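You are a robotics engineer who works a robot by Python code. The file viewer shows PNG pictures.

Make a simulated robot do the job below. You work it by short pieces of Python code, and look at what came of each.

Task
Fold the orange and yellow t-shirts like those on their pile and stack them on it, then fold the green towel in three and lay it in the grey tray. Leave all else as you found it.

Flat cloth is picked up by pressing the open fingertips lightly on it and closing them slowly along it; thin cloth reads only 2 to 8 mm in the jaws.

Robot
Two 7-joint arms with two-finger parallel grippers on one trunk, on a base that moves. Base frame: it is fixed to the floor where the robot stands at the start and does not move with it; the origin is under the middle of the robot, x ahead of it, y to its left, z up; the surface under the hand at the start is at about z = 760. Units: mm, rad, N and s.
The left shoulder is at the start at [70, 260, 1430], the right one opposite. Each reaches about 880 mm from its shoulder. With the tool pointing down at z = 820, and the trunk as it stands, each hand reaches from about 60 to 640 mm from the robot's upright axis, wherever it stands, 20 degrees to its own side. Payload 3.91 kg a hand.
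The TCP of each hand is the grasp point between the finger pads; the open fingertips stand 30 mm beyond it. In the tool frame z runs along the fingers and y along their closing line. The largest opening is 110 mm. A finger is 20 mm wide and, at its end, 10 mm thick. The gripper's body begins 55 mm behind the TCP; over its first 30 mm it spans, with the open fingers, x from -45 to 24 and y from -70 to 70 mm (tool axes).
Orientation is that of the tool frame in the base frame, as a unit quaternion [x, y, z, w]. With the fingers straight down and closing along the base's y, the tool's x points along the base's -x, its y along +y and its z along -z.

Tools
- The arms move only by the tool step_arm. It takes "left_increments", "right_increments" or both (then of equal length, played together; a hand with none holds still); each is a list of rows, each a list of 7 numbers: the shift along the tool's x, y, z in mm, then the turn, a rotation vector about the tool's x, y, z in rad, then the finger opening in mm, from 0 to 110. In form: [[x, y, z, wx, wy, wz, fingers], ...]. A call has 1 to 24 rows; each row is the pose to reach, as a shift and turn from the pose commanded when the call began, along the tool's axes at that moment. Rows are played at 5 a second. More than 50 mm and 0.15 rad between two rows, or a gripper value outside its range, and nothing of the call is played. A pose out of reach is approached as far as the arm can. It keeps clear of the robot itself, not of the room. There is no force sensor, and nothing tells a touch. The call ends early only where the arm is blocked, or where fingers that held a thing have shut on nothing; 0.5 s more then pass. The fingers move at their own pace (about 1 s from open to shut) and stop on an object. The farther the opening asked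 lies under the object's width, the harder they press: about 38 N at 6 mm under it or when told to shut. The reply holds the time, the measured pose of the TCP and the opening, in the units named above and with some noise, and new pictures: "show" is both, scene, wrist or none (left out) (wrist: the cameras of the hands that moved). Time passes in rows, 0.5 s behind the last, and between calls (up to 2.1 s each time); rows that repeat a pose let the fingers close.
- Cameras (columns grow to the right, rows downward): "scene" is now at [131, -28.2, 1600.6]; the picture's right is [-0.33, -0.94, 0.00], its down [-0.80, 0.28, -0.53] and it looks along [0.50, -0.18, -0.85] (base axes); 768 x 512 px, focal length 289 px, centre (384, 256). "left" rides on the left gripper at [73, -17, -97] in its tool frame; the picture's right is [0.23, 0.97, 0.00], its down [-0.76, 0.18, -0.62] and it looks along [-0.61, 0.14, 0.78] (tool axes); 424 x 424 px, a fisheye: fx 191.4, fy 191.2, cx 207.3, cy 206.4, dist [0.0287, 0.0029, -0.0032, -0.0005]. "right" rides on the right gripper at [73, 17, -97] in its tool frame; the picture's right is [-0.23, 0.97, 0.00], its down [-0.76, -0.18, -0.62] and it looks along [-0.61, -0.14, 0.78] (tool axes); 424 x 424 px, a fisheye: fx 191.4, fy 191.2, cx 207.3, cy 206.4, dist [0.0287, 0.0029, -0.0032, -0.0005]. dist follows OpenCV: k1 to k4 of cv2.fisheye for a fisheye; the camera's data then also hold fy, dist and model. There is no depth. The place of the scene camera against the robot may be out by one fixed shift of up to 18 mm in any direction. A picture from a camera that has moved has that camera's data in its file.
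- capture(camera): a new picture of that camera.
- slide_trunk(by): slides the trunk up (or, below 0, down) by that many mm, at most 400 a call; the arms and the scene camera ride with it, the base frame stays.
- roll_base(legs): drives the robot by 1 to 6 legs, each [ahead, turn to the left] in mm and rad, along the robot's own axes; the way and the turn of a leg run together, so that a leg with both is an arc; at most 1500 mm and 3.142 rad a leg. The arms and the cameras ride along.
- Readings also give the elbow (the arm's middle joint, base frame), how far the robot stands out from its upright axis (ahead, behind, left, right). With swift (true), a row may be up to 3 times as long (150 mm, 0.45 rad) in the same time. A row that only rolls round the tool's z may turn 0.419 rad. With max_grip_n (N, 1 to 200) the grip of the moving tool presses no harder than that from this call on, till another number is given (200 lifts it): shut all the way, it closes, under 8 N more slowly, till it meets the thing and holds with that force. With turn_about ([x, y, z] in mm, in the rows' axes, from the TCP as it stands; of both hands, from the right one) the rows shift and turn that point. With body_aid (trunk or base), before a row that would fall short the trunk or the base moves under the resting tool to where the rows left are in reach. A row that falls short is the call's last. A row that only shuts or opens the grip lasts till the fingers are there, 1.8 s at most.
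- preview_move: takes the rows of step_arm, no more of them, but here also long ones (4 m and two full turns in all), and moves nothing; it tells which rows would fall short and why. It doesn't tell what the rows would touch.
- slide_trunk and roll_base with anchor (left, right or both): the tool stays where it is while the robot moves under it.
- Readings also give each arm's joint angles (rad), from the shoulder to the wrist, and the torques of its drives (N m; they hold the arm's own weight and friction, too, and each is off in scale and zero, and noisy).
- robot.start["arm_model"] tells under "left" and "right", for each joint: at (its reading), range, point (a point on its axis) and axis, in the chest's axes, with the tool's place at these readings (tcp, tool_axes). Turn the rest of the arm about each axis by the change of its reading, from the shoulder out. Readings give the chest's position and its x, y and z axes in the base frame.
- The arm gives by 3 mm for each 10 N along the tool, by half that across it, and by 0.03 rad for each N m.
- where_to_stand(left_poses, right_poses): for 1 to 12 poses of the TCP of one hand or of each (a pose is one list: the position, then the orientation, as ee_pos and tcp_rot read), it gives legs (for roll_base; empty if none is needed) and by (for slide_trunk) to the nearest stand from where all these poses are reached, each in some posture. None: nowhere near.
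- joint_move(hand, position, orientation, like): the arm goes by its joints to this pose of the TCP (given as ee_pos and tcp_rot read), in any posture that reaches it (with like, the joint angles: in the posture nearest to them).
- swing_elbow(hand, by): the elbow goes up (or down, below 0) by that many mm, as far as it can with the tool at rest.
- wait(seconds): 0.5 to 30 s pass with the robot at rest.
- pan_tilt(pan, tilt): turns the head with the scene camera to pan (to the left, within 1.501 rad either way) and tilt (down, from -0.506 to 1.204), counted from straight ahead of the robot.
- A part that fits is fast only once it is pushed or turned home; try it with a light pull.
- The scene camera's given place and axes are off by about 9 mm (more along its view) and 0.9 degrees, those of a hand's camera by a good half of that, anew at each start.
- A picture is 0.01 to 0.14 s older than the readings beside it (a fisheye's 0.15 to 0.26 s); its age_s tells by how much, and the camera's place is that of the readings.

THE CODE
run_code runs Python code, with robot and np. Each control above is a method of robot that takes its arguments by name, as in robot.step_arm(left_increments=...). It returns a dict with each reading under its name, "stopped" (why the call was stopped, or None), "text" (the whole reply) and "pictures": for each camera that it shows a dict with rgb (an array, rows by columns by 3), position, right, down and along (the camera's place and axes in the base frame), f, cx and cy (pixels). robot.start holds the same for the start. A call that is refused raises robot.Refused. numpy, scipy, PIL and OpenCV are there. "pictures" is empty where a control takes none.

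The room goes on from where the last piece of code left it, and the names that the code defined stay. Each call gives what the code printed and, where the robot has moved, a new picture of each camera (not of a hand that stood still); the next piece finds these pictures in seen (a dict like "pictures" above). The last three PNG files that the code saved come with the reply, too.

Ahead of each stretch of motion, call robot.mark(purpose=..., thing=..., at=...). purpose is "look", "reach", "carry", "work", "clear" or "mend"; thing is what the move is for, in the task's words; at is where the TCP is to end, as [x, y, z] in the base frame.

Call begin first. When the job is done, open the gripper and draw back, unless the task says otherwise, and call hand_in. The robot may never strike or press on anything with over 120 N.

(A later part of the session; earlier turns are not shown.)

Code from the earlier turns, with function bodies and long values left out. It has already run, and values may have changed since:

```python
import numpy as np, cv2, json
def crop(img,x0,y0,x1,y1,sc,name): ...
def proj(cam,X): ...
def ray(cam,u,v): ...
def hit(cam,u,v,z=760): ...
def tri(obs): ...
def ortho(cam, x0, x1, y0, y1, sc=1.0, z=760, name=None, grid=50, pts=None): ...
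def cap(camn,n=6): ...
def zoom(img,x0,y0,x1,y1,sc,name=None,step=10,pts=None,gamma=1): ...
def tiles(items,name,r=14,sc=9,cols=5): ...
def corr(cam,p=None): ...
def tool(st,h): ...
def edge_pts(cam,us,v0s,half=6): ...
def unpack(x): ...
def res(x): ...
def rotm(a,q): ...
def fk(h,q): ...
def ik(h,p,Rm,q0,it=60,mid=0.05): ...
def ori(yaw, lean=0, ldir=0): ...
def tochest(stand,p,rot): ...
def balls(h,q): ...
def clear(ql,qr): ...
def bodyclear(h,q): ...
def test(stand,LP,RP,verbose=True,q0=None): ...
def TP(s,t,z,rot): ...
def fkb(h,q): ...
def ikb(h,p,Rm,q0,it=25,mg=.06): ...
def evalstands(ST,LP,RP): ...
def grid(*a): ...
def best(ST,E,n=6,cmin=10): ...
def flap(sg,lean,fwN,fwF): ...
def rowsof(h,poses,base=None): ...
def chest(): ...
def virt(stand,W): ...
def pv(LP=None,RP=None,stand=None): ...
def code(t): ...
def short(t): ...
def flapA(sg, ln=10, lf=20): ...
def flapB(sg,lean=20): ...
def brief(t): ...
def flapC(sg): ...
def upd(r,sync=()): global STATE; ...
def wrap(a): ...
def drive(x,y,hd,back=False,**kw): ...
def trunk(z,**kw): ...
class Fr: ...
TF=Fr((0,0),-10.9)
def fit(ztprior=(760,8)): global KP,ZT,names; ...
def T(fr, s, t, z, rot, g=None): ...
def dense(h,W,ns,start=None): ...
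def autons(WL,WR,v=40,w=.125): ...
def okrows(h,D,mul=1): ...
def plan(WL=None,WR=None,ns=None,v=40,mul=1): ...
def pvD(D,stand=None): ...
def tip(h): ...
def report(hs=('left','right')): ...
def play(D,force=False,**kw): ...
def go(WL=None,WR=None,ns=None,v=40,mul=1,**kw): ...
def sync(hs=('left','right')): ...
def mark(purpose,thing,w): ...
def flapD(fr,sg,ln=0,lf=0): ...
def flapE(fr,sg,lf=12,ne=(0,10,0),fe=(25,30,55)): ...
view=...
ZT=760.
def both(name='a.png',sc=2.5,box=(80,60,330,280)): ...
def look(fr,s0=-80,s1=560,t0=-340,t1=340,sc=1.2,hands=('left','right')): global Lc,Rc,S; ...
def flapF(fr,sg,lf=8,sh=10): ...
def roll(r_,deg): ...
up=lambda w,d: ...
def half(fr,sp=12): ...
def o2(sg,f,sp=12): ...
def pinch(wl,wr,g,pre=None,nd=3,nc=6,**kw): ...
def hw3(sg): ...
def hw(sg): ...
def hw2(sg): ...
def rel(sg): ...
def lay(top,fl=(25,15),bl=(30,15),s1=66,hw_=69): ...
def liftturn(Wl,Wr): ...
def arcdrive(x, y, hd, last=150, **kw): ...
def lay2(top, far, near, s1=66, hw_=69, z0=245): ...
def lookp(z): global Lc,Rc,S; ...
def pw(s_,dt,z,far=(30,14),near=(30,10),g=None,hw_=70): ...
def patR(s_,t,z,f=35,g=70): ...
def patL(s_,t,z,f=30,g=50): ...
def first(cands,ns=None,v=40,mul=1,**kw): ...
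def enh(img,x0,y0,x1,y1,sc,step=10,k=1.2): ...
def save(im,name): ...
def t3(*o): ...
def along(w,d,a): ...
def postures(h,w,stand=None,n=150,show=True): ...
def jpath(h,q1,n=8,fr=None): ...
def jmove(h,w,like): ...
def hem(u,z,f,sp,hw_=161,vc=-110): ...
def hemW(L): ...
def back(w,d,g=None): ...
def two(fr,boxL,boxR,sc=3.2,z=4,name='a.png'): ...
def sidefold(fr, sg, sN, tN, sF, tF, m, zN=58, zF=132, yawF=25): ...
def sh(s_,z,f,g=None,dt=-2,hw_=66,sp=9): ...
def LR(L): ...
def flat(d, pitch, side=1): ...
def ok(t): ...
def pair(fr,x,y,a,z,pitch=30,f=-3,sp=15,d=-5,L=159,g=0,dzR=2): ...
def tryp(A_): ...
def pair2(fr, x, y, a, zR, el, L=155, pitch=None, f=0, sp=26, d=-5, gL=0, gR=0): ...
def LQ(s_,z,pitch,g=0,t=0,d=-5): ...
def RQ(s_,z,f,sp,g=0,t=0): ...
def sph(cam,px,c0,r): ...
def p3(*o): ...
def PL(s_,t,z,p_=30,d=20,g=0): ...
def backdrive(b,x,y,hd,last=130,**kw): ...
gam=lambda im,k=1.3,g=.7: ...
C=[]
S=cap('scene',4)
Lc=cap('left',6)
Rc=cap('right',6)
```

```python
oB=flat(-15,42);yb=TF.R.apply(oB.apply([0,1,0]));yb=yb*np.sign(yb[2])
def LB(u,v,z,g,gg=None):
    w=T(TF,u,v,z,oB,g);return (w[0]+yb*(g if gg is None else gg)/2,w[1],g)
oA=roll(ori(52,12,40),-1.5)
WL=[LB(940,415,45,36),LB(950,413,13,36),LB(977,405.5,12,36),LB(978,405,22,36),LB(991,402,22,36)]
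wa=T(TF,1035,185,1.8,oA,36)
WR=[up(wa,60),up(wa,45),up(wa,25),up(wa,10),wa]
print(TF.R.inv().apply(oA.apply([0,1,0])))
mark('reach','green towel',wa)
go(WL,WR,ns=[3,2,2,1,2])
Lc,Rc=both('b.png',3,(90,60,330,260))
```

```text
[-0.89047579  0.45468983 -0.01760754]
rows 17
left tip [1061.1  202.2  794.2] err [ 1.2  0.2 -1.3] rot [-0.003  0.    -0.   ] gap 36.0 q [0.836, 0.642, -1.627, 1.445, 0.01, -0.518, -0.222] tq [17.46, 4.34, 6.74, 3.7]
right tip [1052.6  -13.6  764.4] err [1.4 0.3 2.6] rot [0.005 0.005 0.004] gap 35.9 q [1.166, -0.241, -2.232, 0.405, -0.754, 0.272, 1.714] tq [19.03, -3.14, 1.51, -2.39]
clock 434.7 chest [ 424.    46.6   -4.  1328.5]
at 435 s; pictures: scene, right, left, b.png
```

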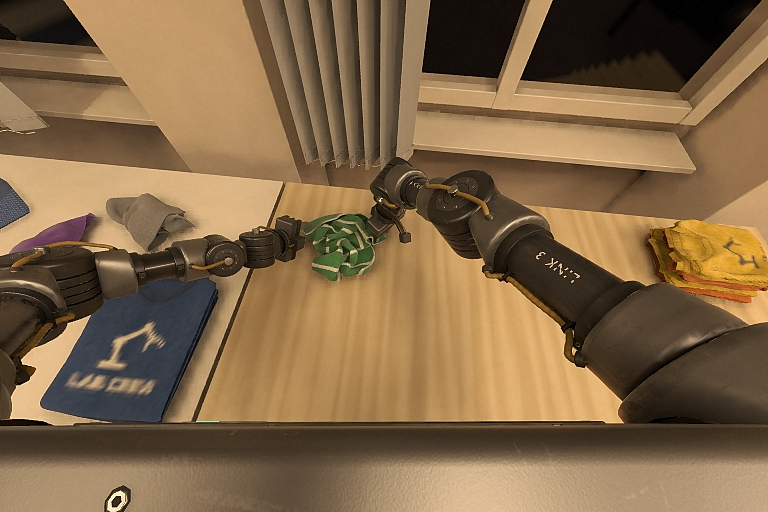

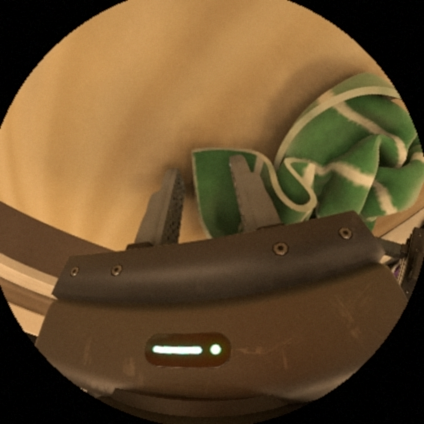

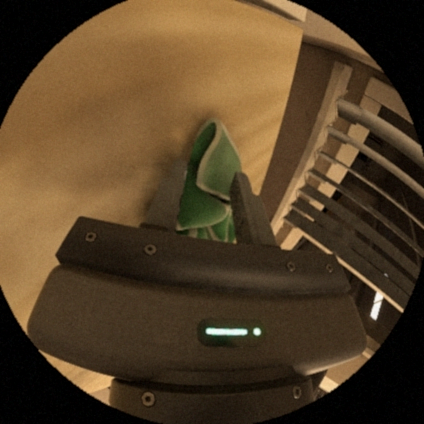

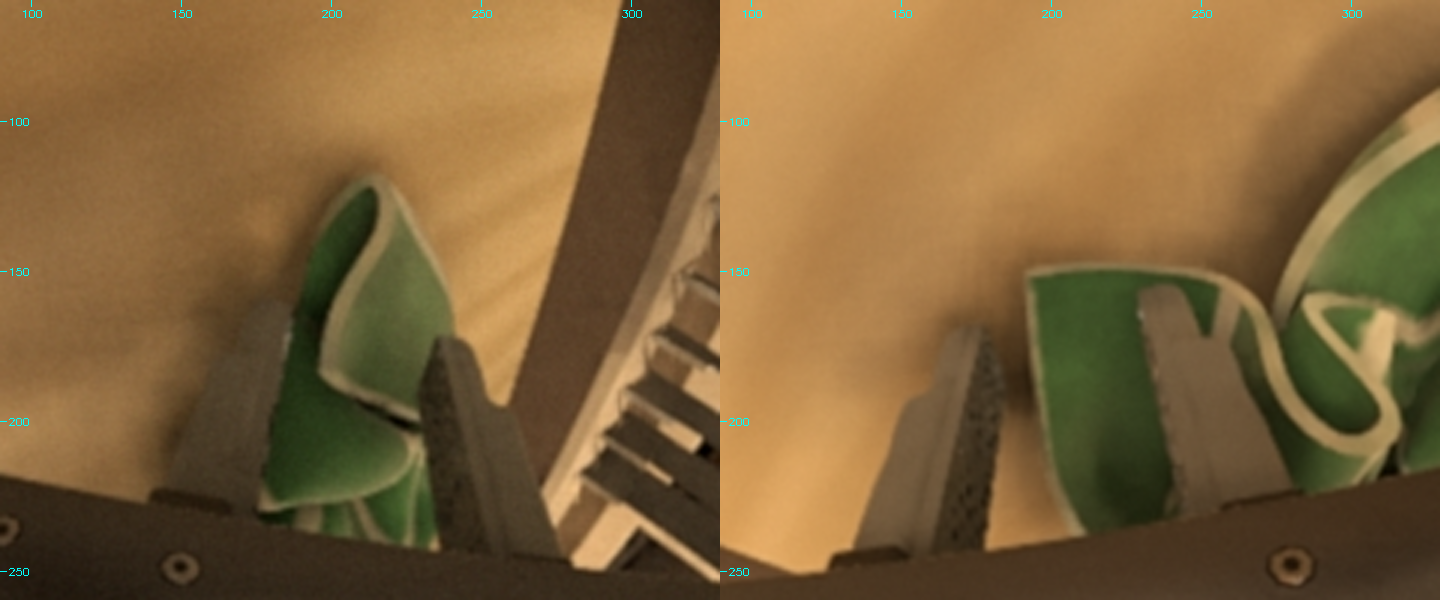

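```python
WL=[LB(995,401,22,24),LB(995,401,23,0,3),LB(995,401,23,0,3),LB(990,398,70,0,3)]
WR=[(*wa[:2],24),(*wa[:2],0),(*wa[:2],0),up((*wa[:2],0),60)]
go(WL,WR,ns=[2,4,1,2])
Lc,Rc=both('b.png',3,(90,40,330,260));S=cap('scene',4);save(enh(gam(S['rgb'],1.1,.8),270,180,420,290,7,k=.7),'a.png')
```

```text
rows 9
left tip [1048.8  202.3  830.1] err [ 0.7 -0.9 -0.9] rot [0.001 0.006 0.001] gap 3.0 q [0.88, 0.705, -1.623, 1.602, -0.047, -0.614, -0.183] tq [17.09, 5.52, 7.37, 4.38]
right tip [1052.   -14.4  820.3] err [ 0.8 -0.3 -1.5] rot [-0.003  0.003  0.001] gap 3.2 q [1.309, -0.105, -2.059, 0.763, -0.867, 0.08, 1.768] tq [23.86, -1.61, 4.75, -2.42]
clock 437.6 chest [ 424.8   46.7   -4.  1329.6]
at 438 s; pictures: scene, right, left, b.png, a.png
```

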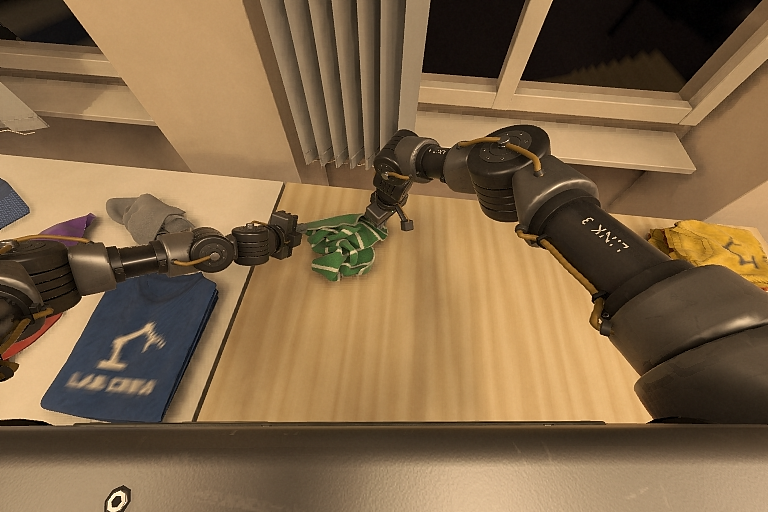

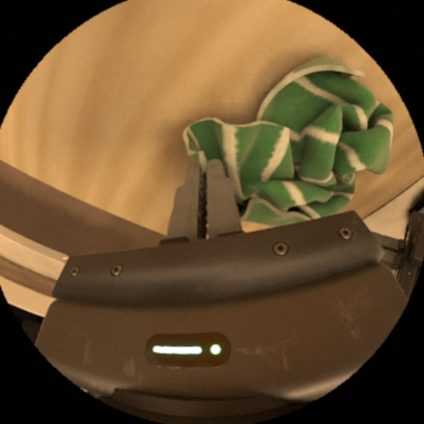

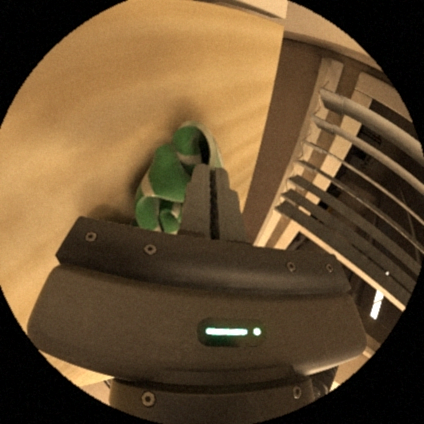

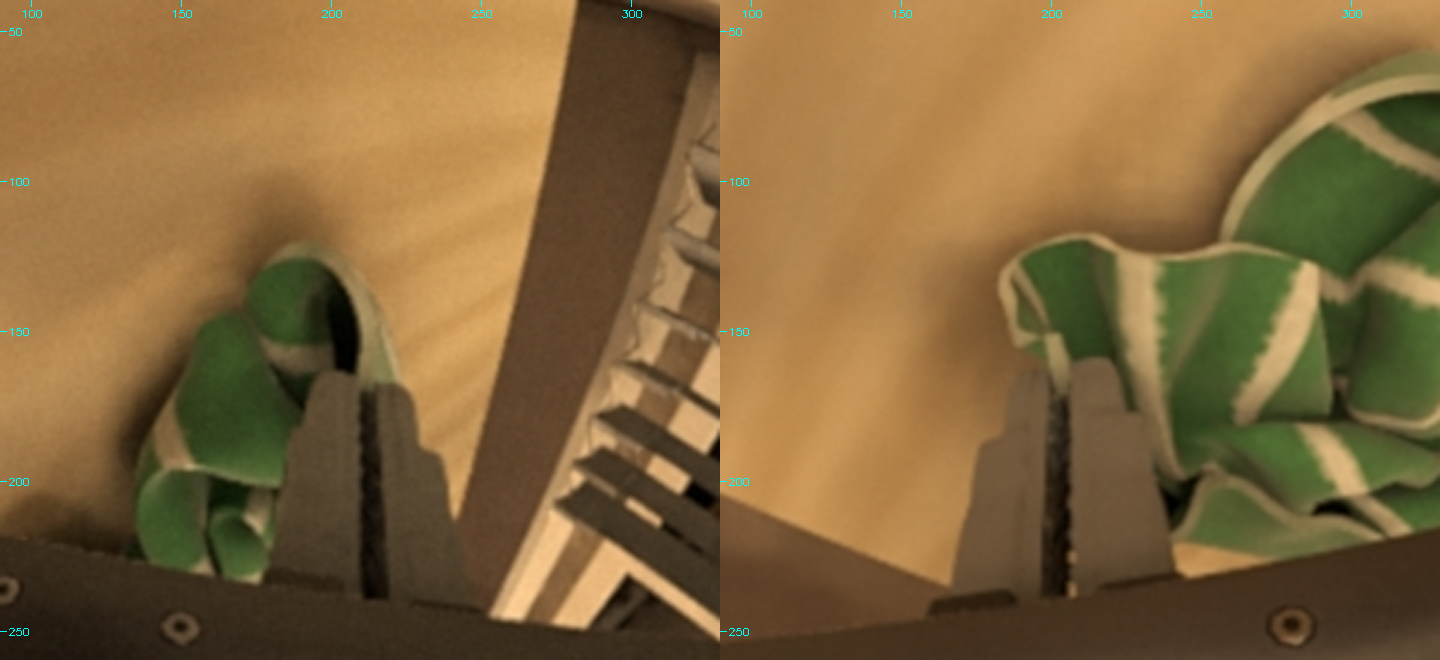

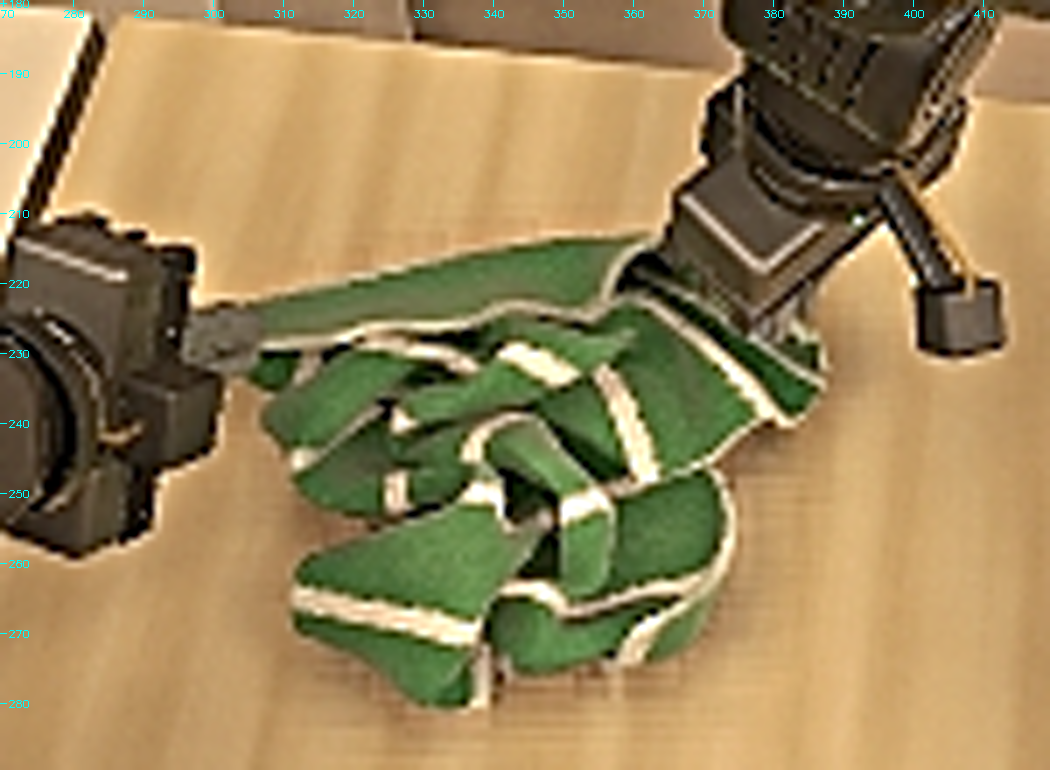

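```python
c=chest();BF=Fr(c[:2],c[2])
def tw(fr,x,z,f,sp,hw_,y=0,g=None): return [T(fr,x,y+sg*hw_,z,o2(sg,f,sp),g) for sg in (1,-1)]
C=[]
for x2,f2 in ((610,60),(650,65),(680,70)):
    C.append(LR([tw(BF,620,190,42,18,116,75),tw(BF,x2,340,f2-8,32,122,35),tw(BF,x2,460,f2,42,125,0)]))
mark('work','green towel',C[0][0][-1])
if first(C,v=40):
    trunk(1440)
S=cap('scene',4);save(zoom(S['rgb'],180,0,600,400,2.6,step=50),'a.png')
```

```text
candidate 0
rows 17
left tip [1043.8  128.8 1218.5] err [ 1.7  0.  -1.5] rot [-0.001  0.001  0.001] gap 2.9 q [1.344, 0.89, -1.223, 2.091, -0.611, -0.361, 0.476] tq [18.11, 2.36, 9.05, 1.09]
right tip [1026.9 -121.4 1218.7] err [ 2.4 -0.9 -1.2] rot [-0.002  0.003 -0.   ] gap 3.2 q [1.888, 0.866, -2.042, 2.096, -0.138, -0.33, 0.586] tq [18.66, -1.97, 8.65, -1.67]
clock 441.5 chest [ 425.7   46.8   -4.  1329.6]
[ 425.4   46.5   -4.  1430. ]
at 444 s; pictures: scene, right, left, a.png
```

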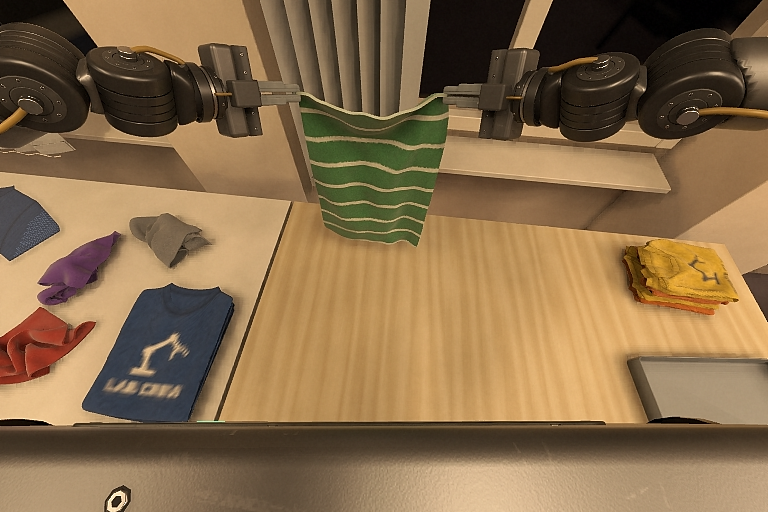

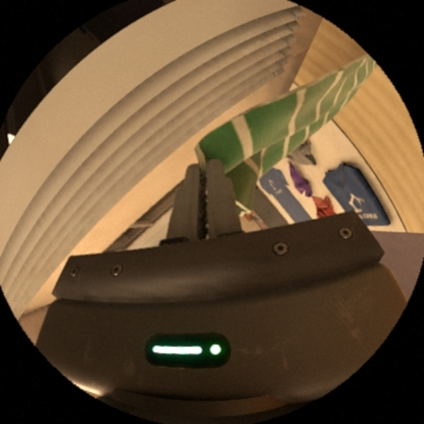

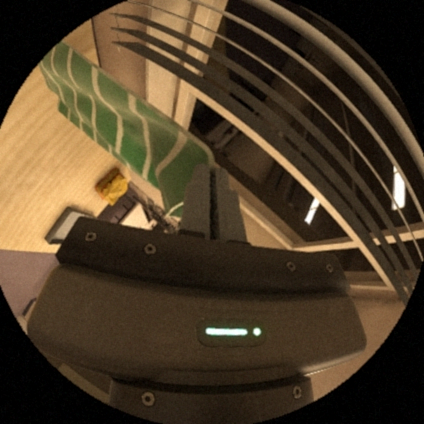

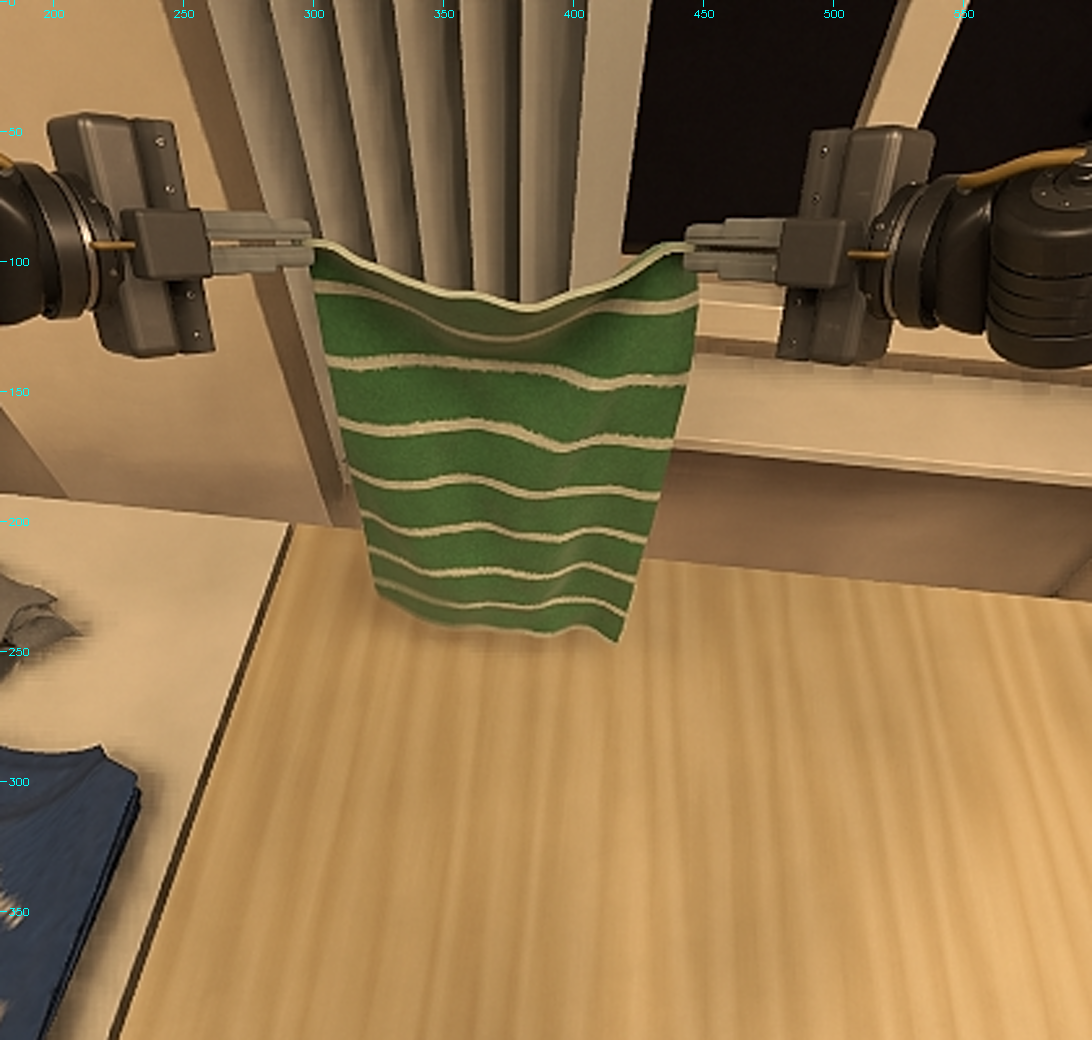

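```python
S=cap('scene',8);Lc=cap('left',6);Rc=cap('right',6)
save([enh(gam(Lc['rgb']),30,30,230,230,4),enh(gam(Rc['rgb']),190,30,390,230,4)],'b.png')
save(enh(S['rgb'],285,80,460,255,6),'a.png')
def onplane(cam,px,fr,x):
    c_=corr(cam);o=fr.inv(c_['position']);d=fr.R.inv().apply(ray(c_,*px));return (o+d*(x-o[0])/d[0]-[0,0,ZT]).round()
for px in ((300,93),(301,110),(305,139),(309,163),(314,180),(319,197),(322,211),(324,223),(325,229),(447,94),(447,114),(443,146),(438,170),(433,190),(428,207),(424,223),(420,236),(417,246)):
    print(px,onplane(S,px,BF,625))
```

```text
(300, 93) [625. 124. 554.]
(301, 110) [625. 129. 523.]
(305, 139) [625. 136. 461.]
(309, 163) [625. 141. 399.]
(314, 180) [625. 140. 348.]
(319, 197) [625. 139. 289.]
(322, 211) [625. 141. 233.]
(324, 223) [625. 144. 179.]
(325, 229) [625. 146. 149.]
(447, 94) [ 625. -127.  556.]
(447, 114) [ 625. -135.  518.]
(443, 146) [ 625. -141.  447.]
(438, 170) [ 625. -143.  382.]
(433, 190) [ 625. -142.  317.]
(428, 207) [ 625. -140.  252.]
(424, 223) [ 625. -139.  181.]
(420, 236) [ 625. -136.  114.]
(417, 246) [ 625. -134.   55.]
at 446 s; pictures: b.png, a.png
```

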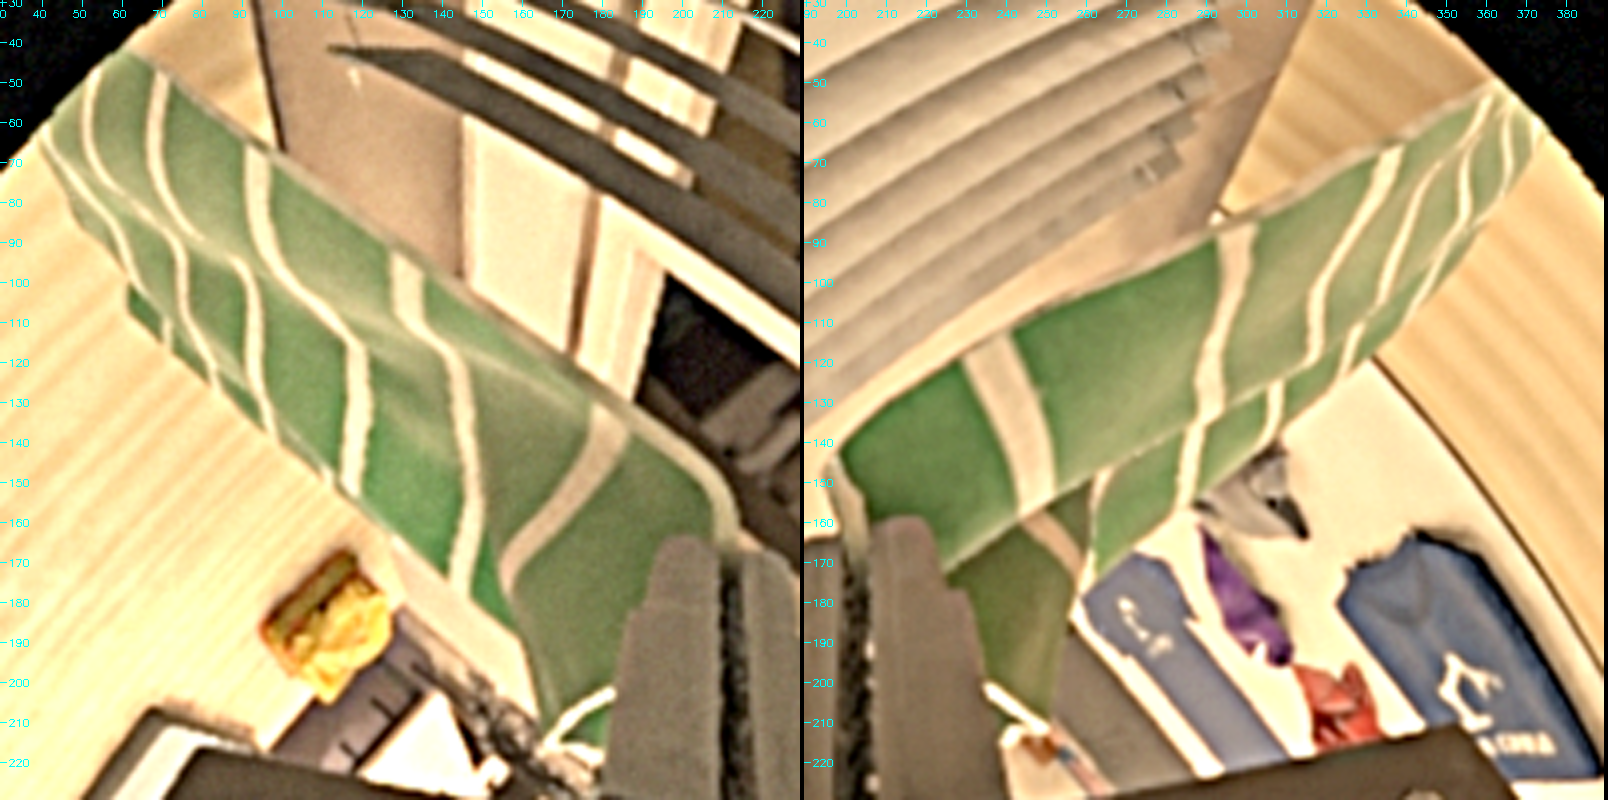

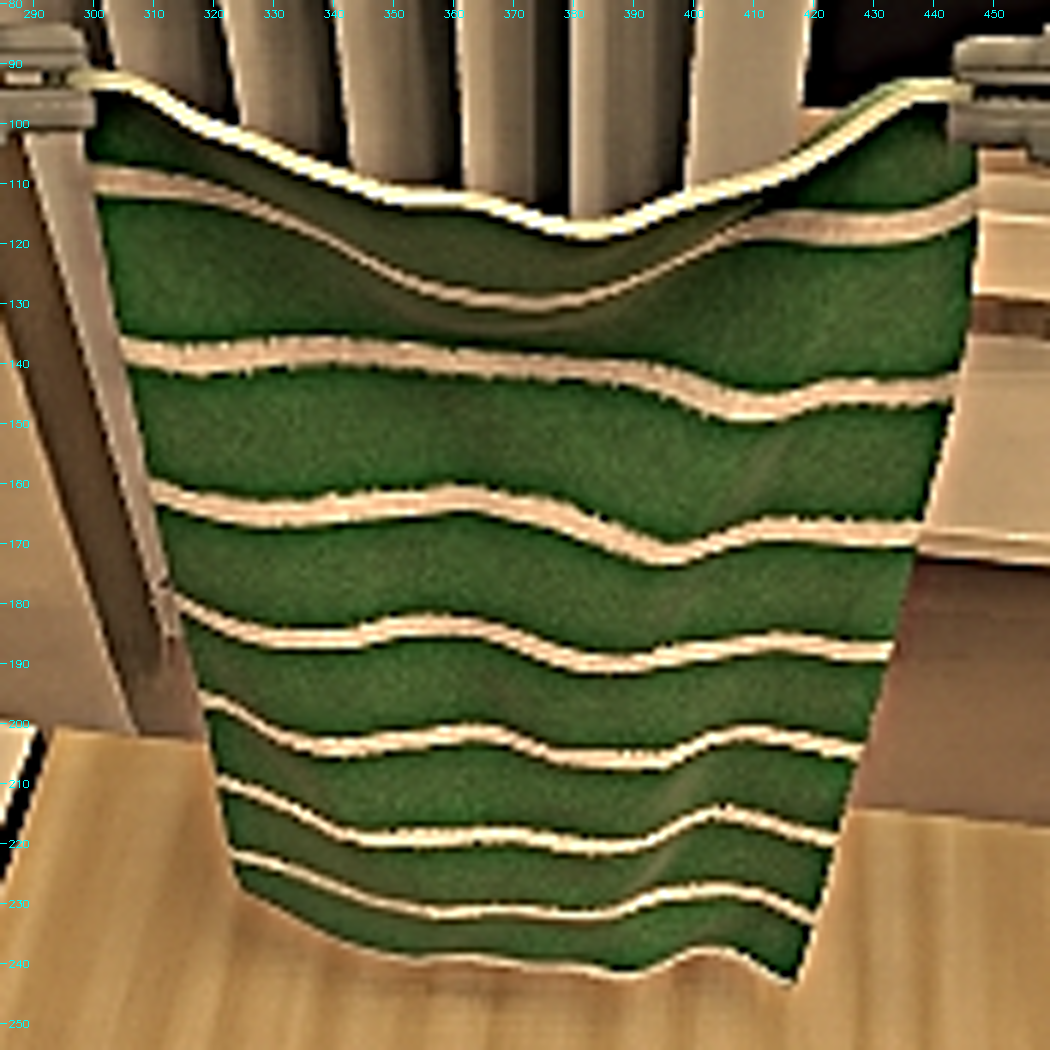

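```python
mark('work','green towel',TF.p(560,105,920))
r=upd(robot.roll_base(legs=[[-178,float(np.radians(wrap(TF.a-chest()[2])))]]),('left','right'));trunk(1365)
c=chest();print(TF.inv(c[:2]),c[2]-TF.a,TF.inv(tip('left')),TF.inv(tip('right')))
vc=round(TF.inv(c[:2])[1])
P_=[tw(TF,935,490,62,42,131,vc),tw(TF,905,440,60,42,133,vc),tw(TF,760,310,52,40,133,vc),tw(TF,625,205,42,38,133,vc),tw(TF,575,168,34,36,133,vc)]
go(*LR(P_),v=35)
S=cap('scene',6);view(TF,S,480,1000,-150,360,1.8,'a.png');Lc,Rc=both('b.png',1.9,(0,0,424,280))
```

```text
[ 248.9   68.7  -10.5 1364.2]
[231.41866666 114.52641932   0.        ] 0.4081056780243255 [ 841.57926974  243.35506446 1255.87294056] [ 843.20415547   -6.19952759 1255.02984061]
rows 19
left tip [611.  134.3 927. ] err [-0.5 -0.5 -1. ] rot [-0.001  0.     0.002] gap 2.9 q [0.483, 0.97, -1.506, 2.314, 0.031, -0.707, -0.087] tq [7.99, 8.28, 4.21, 7.22]
right tip [ 561.  -126.6  927.4] err [-0.2 -0.2 -0.6] rot [ 0.002  0.002 -0.002] gap 3.2 q [0.885, 0.922, -2.117, 2.321, 0.421, -0.709, -0.098] tq [10.55, 6.23, 3.88, 6.36]
clock 453.7 chest [ 248.9   68.6  -10.5 1365. ]
at 454 s; pictures: scene, right, left, a.png, b.png
```

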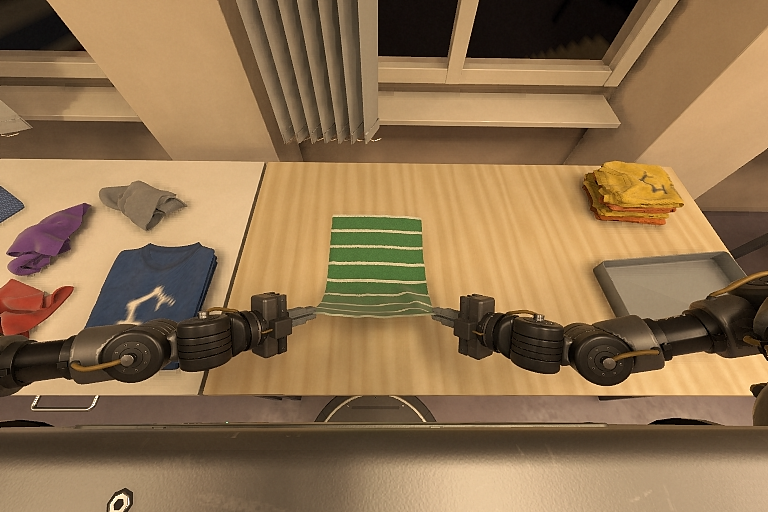

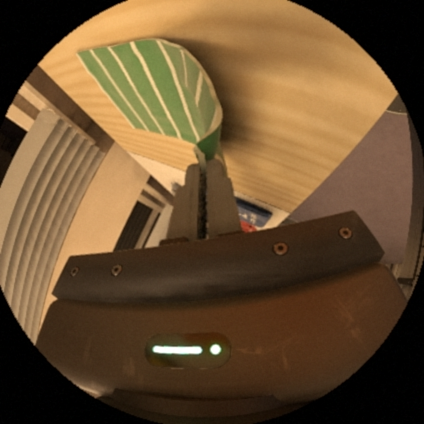

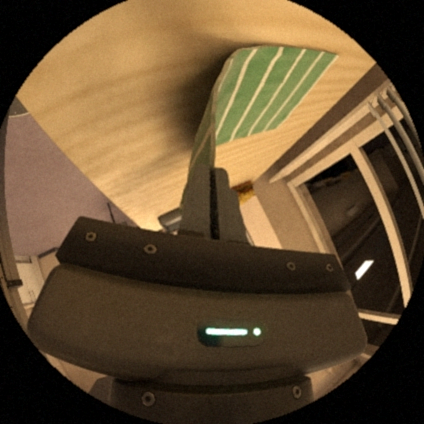

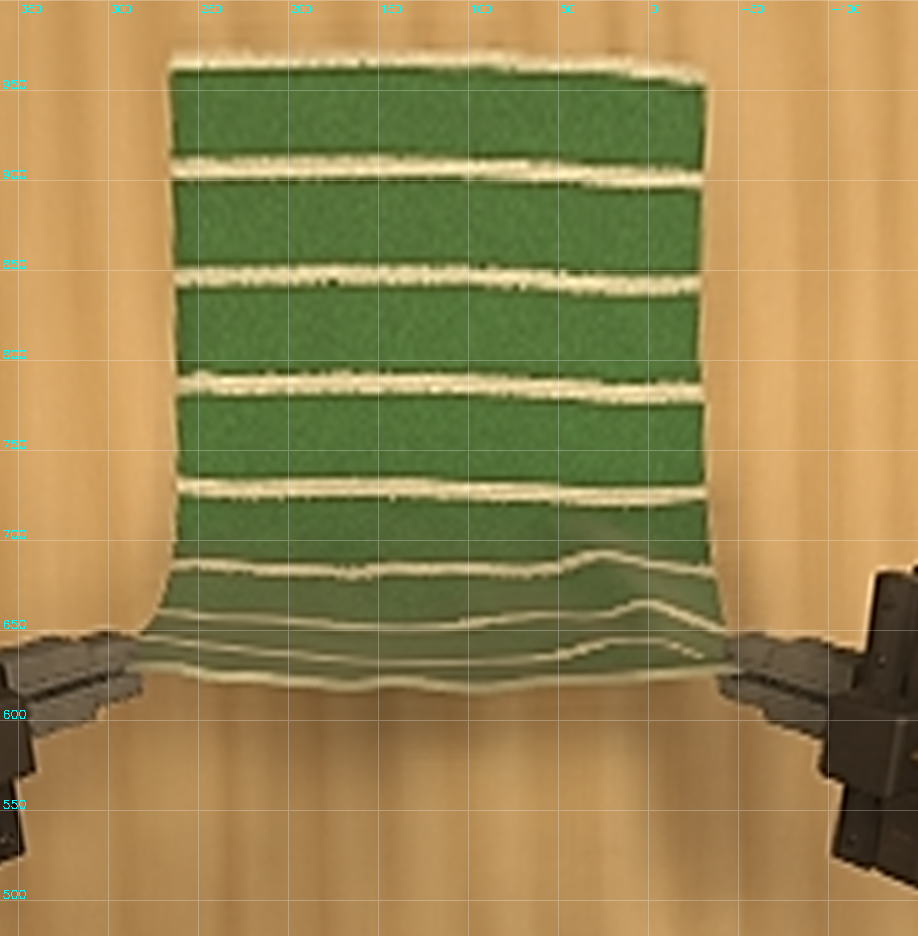

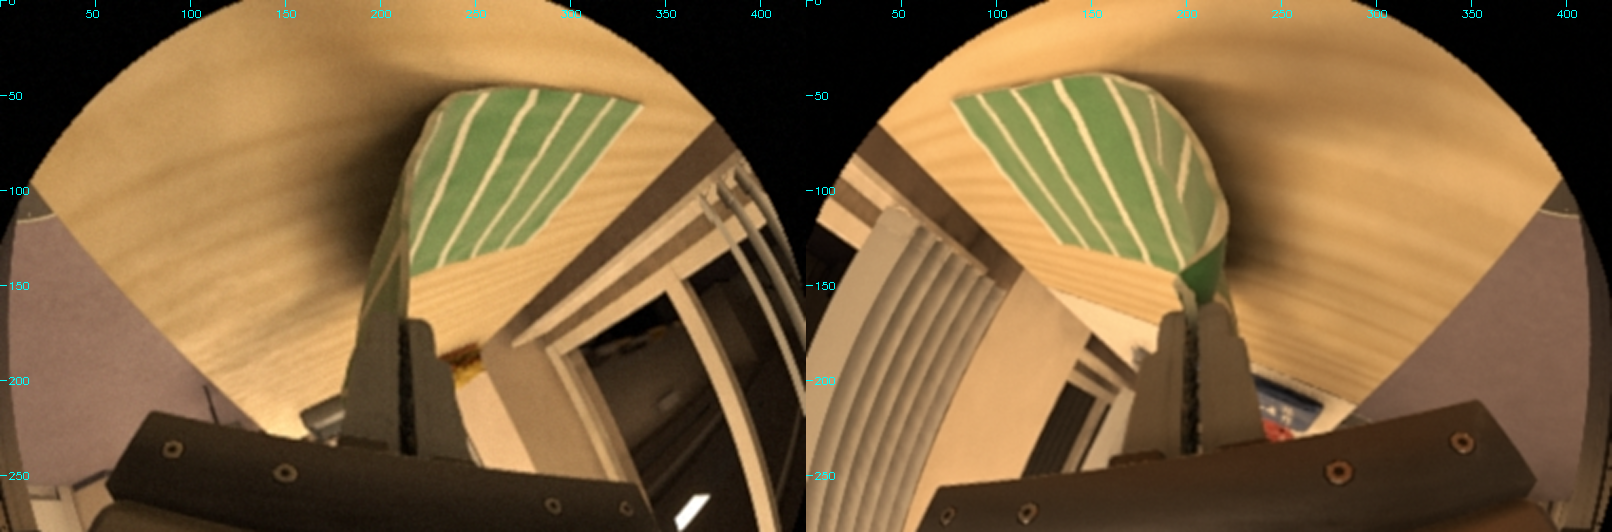

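```python
C=[LR([tw(TF,490,z,f,36,133,vc)]) for z,f in ((160,30),(150,26),(140,30))]
first(C,v=30)
S=cap('scene',6);view(TF,S,440,960,-150,360,1.8,'a.png')
Uf=880
Q_=[tw(TF,555,140,24,32,133,vc),tw(TF,630,105,12,28,133,vc),tw(TF,675,55,4,24,133,vc),tw(TF,Uf-194,14,0,22,133,vc)]
print(ok(pvD(plan(*LR(Q_)))))
```

```text
candidate 0
rows 3
left tip [528.3 150.9 919. ] err [ 0.2  0.  -1. ] rot [-0.    -0.001  0.   ] gap 2.9 q [0.223, 0.993, -1.513, 2.417, 0.25, -0.754, -0.356] tq [4.89, 10.12, 2.1, 8.7]
right tip [ 478.  -110.7  919.8] err [ 0.3 -0.3 -0.1] rot [-0.     0.003  0.   ] gap 3.2 q [0.6, 0.937, -2.105, 2.431, 0.674, -0.747, -0.442] tq [7.58, 7.27, 2.21, 6.52]
clock 455.3 chest [ 249.4   68.6  -10.5 1364.7]
OK
at 456 s; pictures: scene, right, left, a.png
```

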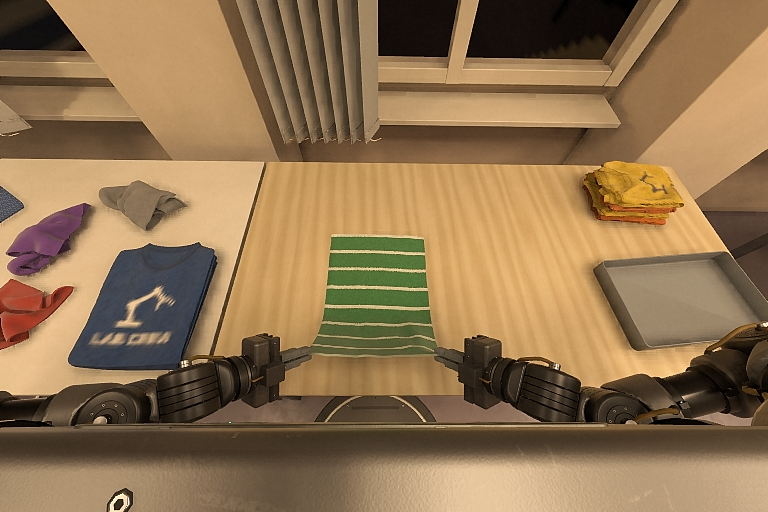

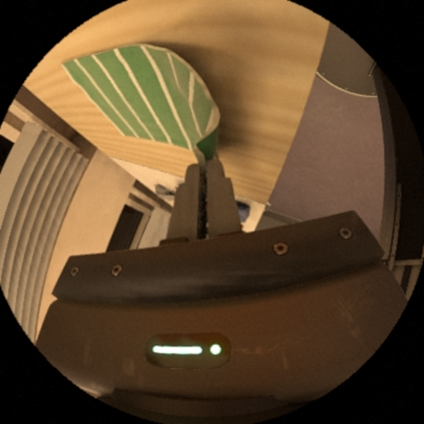

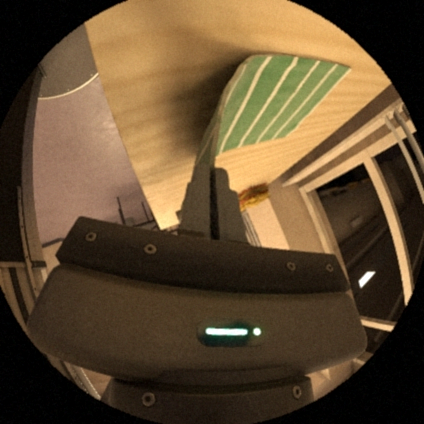

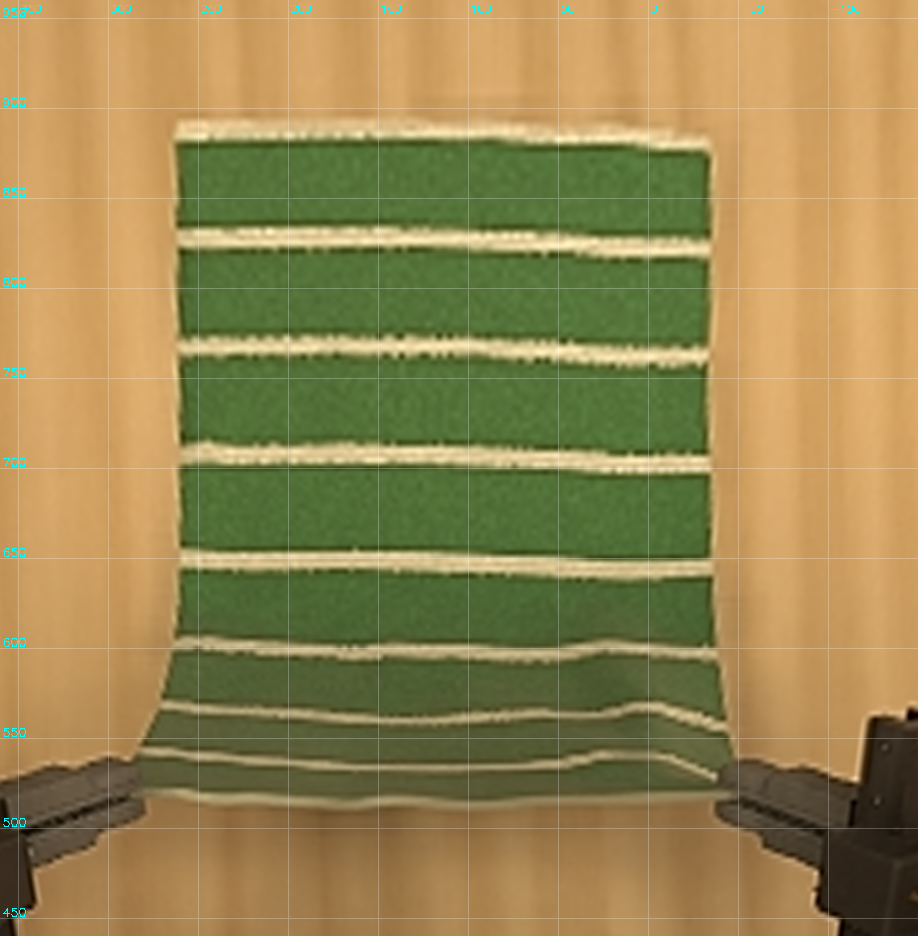

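```python
def tw2(fr,xL,xR,z,f,sp,hw_,y,g=None): return [T(fr,x,y+sg*hw_,z,o2(sg,f,sp),g) for sg,x in ((1,xL),(-1,xR))]
Q_=[tw2(TF,565,560,142,24,32,133,114),tw2(TF,640,632,106,12,28,133,114),tw2(TF,685,675,56,2,24,133,114),tw2(TF,702,690,15,-4,22,133,114)]
mark('work','green towel',Q_[-1][0]);go(*LR(Q_),v=32)
S=cap('scene',6);view(TF,S,440,960,-150,360,1.8,'a.png');Lc,Rc=both('b.png',1.9,(0,0,424,280))
```

```text
rows 11
left tip [736.5 109.1 774.6] err [ 0.5 -0.7 -0.4] rot [0.    0.004 0.006] gap 3.1 q [0.956, 0.449, -1.627, 1.286, -0.873, -0.091, 0.703] tq [18.15, 2.48, 4.79, 4.16]
right tip [ 673.7 -148.6  774.9] err [-0.1  0.5 -0. ] rot [-0.001  0.002  0.002] gap 3.2 q [1.189, 0.419, -2.157, 1.417, -0.503, 0.028, 0.995] tq [20.22, 2.38, 5.13, 1.42]
clock 458.6 chest [ 249.1   68.7  -10.5 1365.5]
at 459 s; pictures: scene, right, left, a.png, b.png
```

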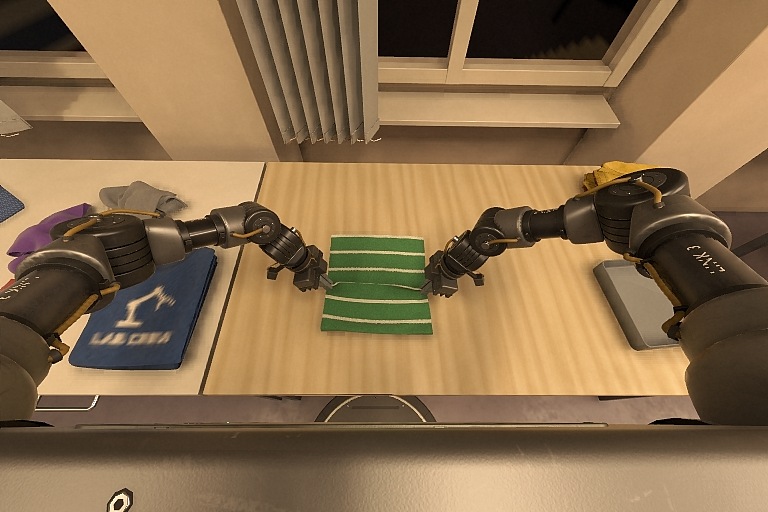

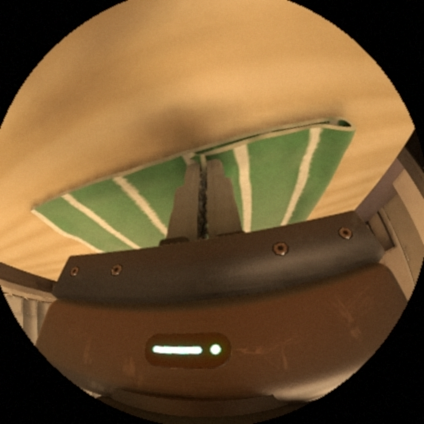

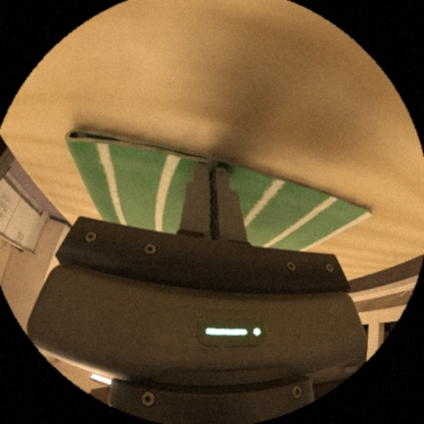

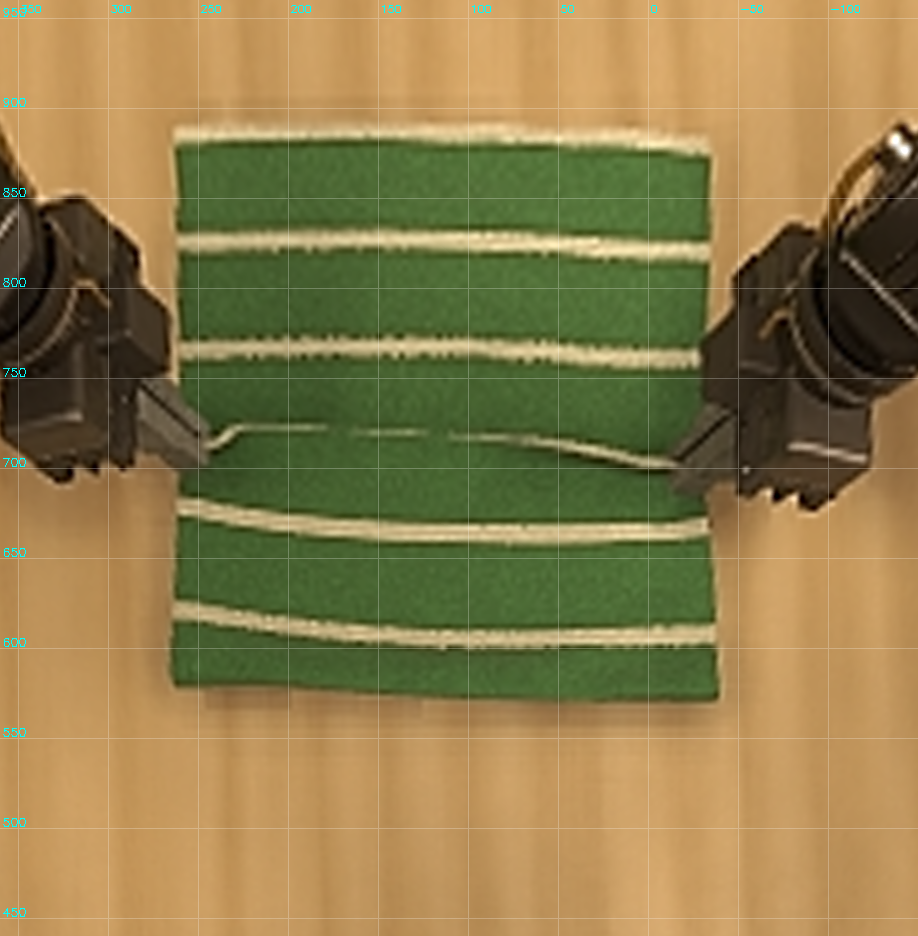

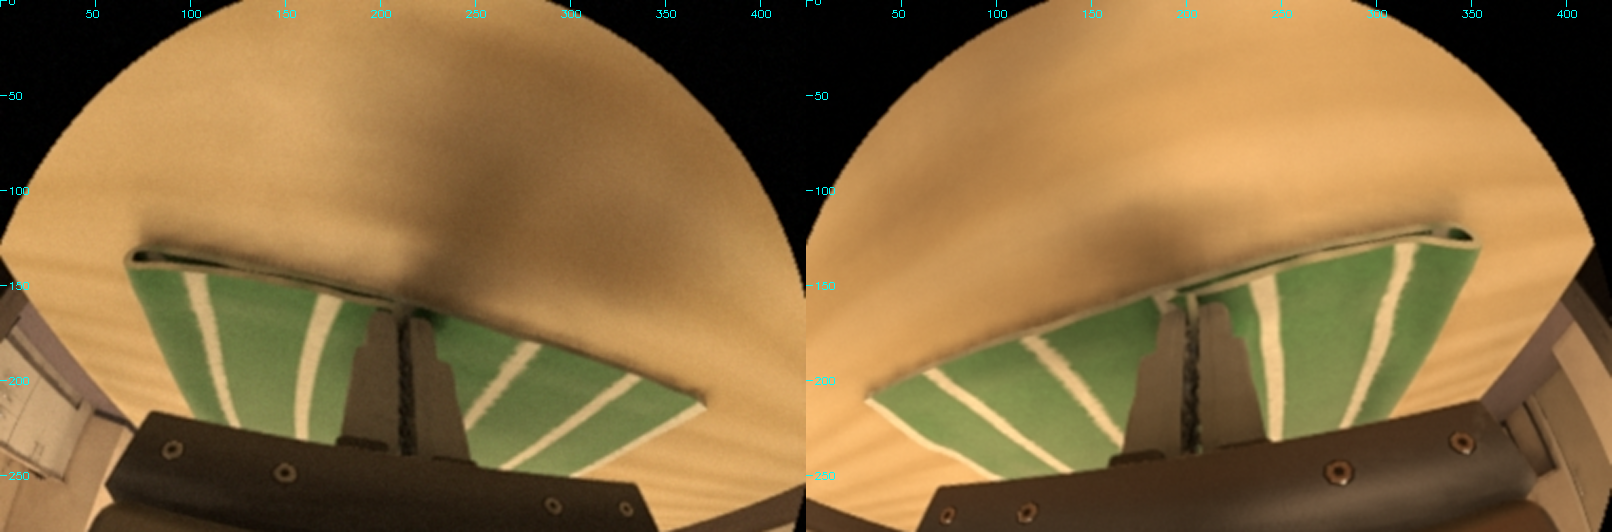

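```python
def farp(z,f=-2,sp=8,g=None,du=0): return [T(TF,883+du,246,z,o2(1,f,sp),g),T(TF,876+du,-18,z,o2(-1,f,sp),g)]
Q_=[tw2(TF,698,688,15,-4,22,133,114,18),tw2(TF,712,704,22,-2,20,134,114,22),tw2(TF,760,752,60,4,14,133,114,32)]
AL,AR=LR(Q_);c=chest()
for du,z in ((0,1365),(0,1320),(0,1290),(50,1365),(70,1365),(40,1335)):
    st=np.array([*(c[:2]+du*np.array([np.cos(np.radians(c[2])),np.sin(np.radians(c[2]))])),c[2],z]);WL,WR=LR([farp(40),farp(0.5)])
    print(du,z,ok(pvD(plan(AL+virt(st,WL),AR+virt(st,WR)))))
```

```text
0 1365 left row 9 (row 9: the arm is stretched; short by 41.0 mm and 0.0 rad | right row 9 (row 9: the arm is stretched; short by 23.0 mm and 0.0 rad
0 1320 OK
0 1290 OK
50 1365 OK
70 1365 OK
40 1335 OK
at 459 s; pictures: scene
```

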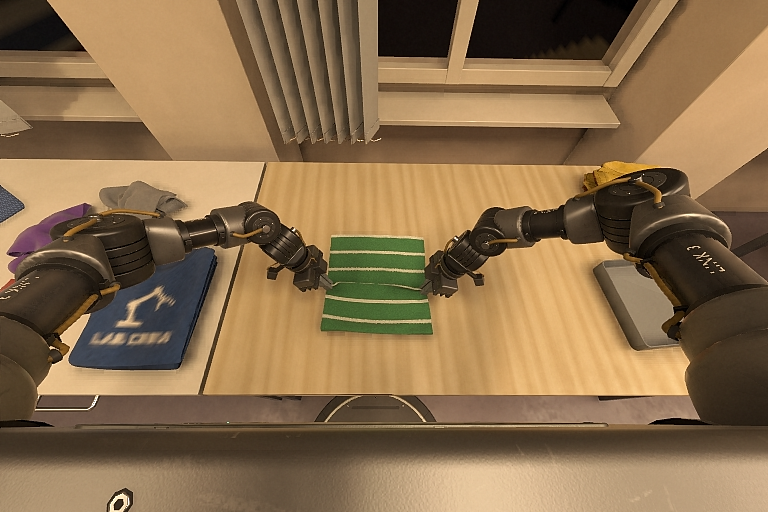

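```python
WL,WR=LR(Q_+[farp(100,4,10,32,-8)])
mark('reach','green towel',farp(1)[0])
if go(WL,WR,ns=[2,1,2,2]):
    trunk(1315)
    S=cap('scene',6);Lc=cap('left',4);Rc=cap('right',4);view(TF,S,500,960,-150,360,1.8,'b.png');two(TF,(760,960,140,340),(760,960,-110,90),3.5,z=3)
```

```text
rows 9
left tip [905.5  76.6 859.4] err [-0.3  0.5 -0.6] rot [-0.001 -0.001 -0.004] gap 32.1 q [1.239, 0.119, -1.709, 0.686, -1.051, 0.035, 0.559] tq [24.19, -0.83, 4.28, 0.65]
right tip [ 848.4 -181.3  859.1] err [-0.4  0.3 -0.9] rot [ 0.005  0.005 -0.   ] gap 32.2 q [1.382, 0.145, -2.173, 0.922, -0.759, 0.26, 0.944] tq [25.47, 1.02, 4.68, -2.3]
clock 461.4 chest [ 248.6   68.8  -10.5 1364.7]
[ 248.8   68.9  -10.5 1315.5]
at 463 s; pictures: scene, right, left, b.png, a.png
```

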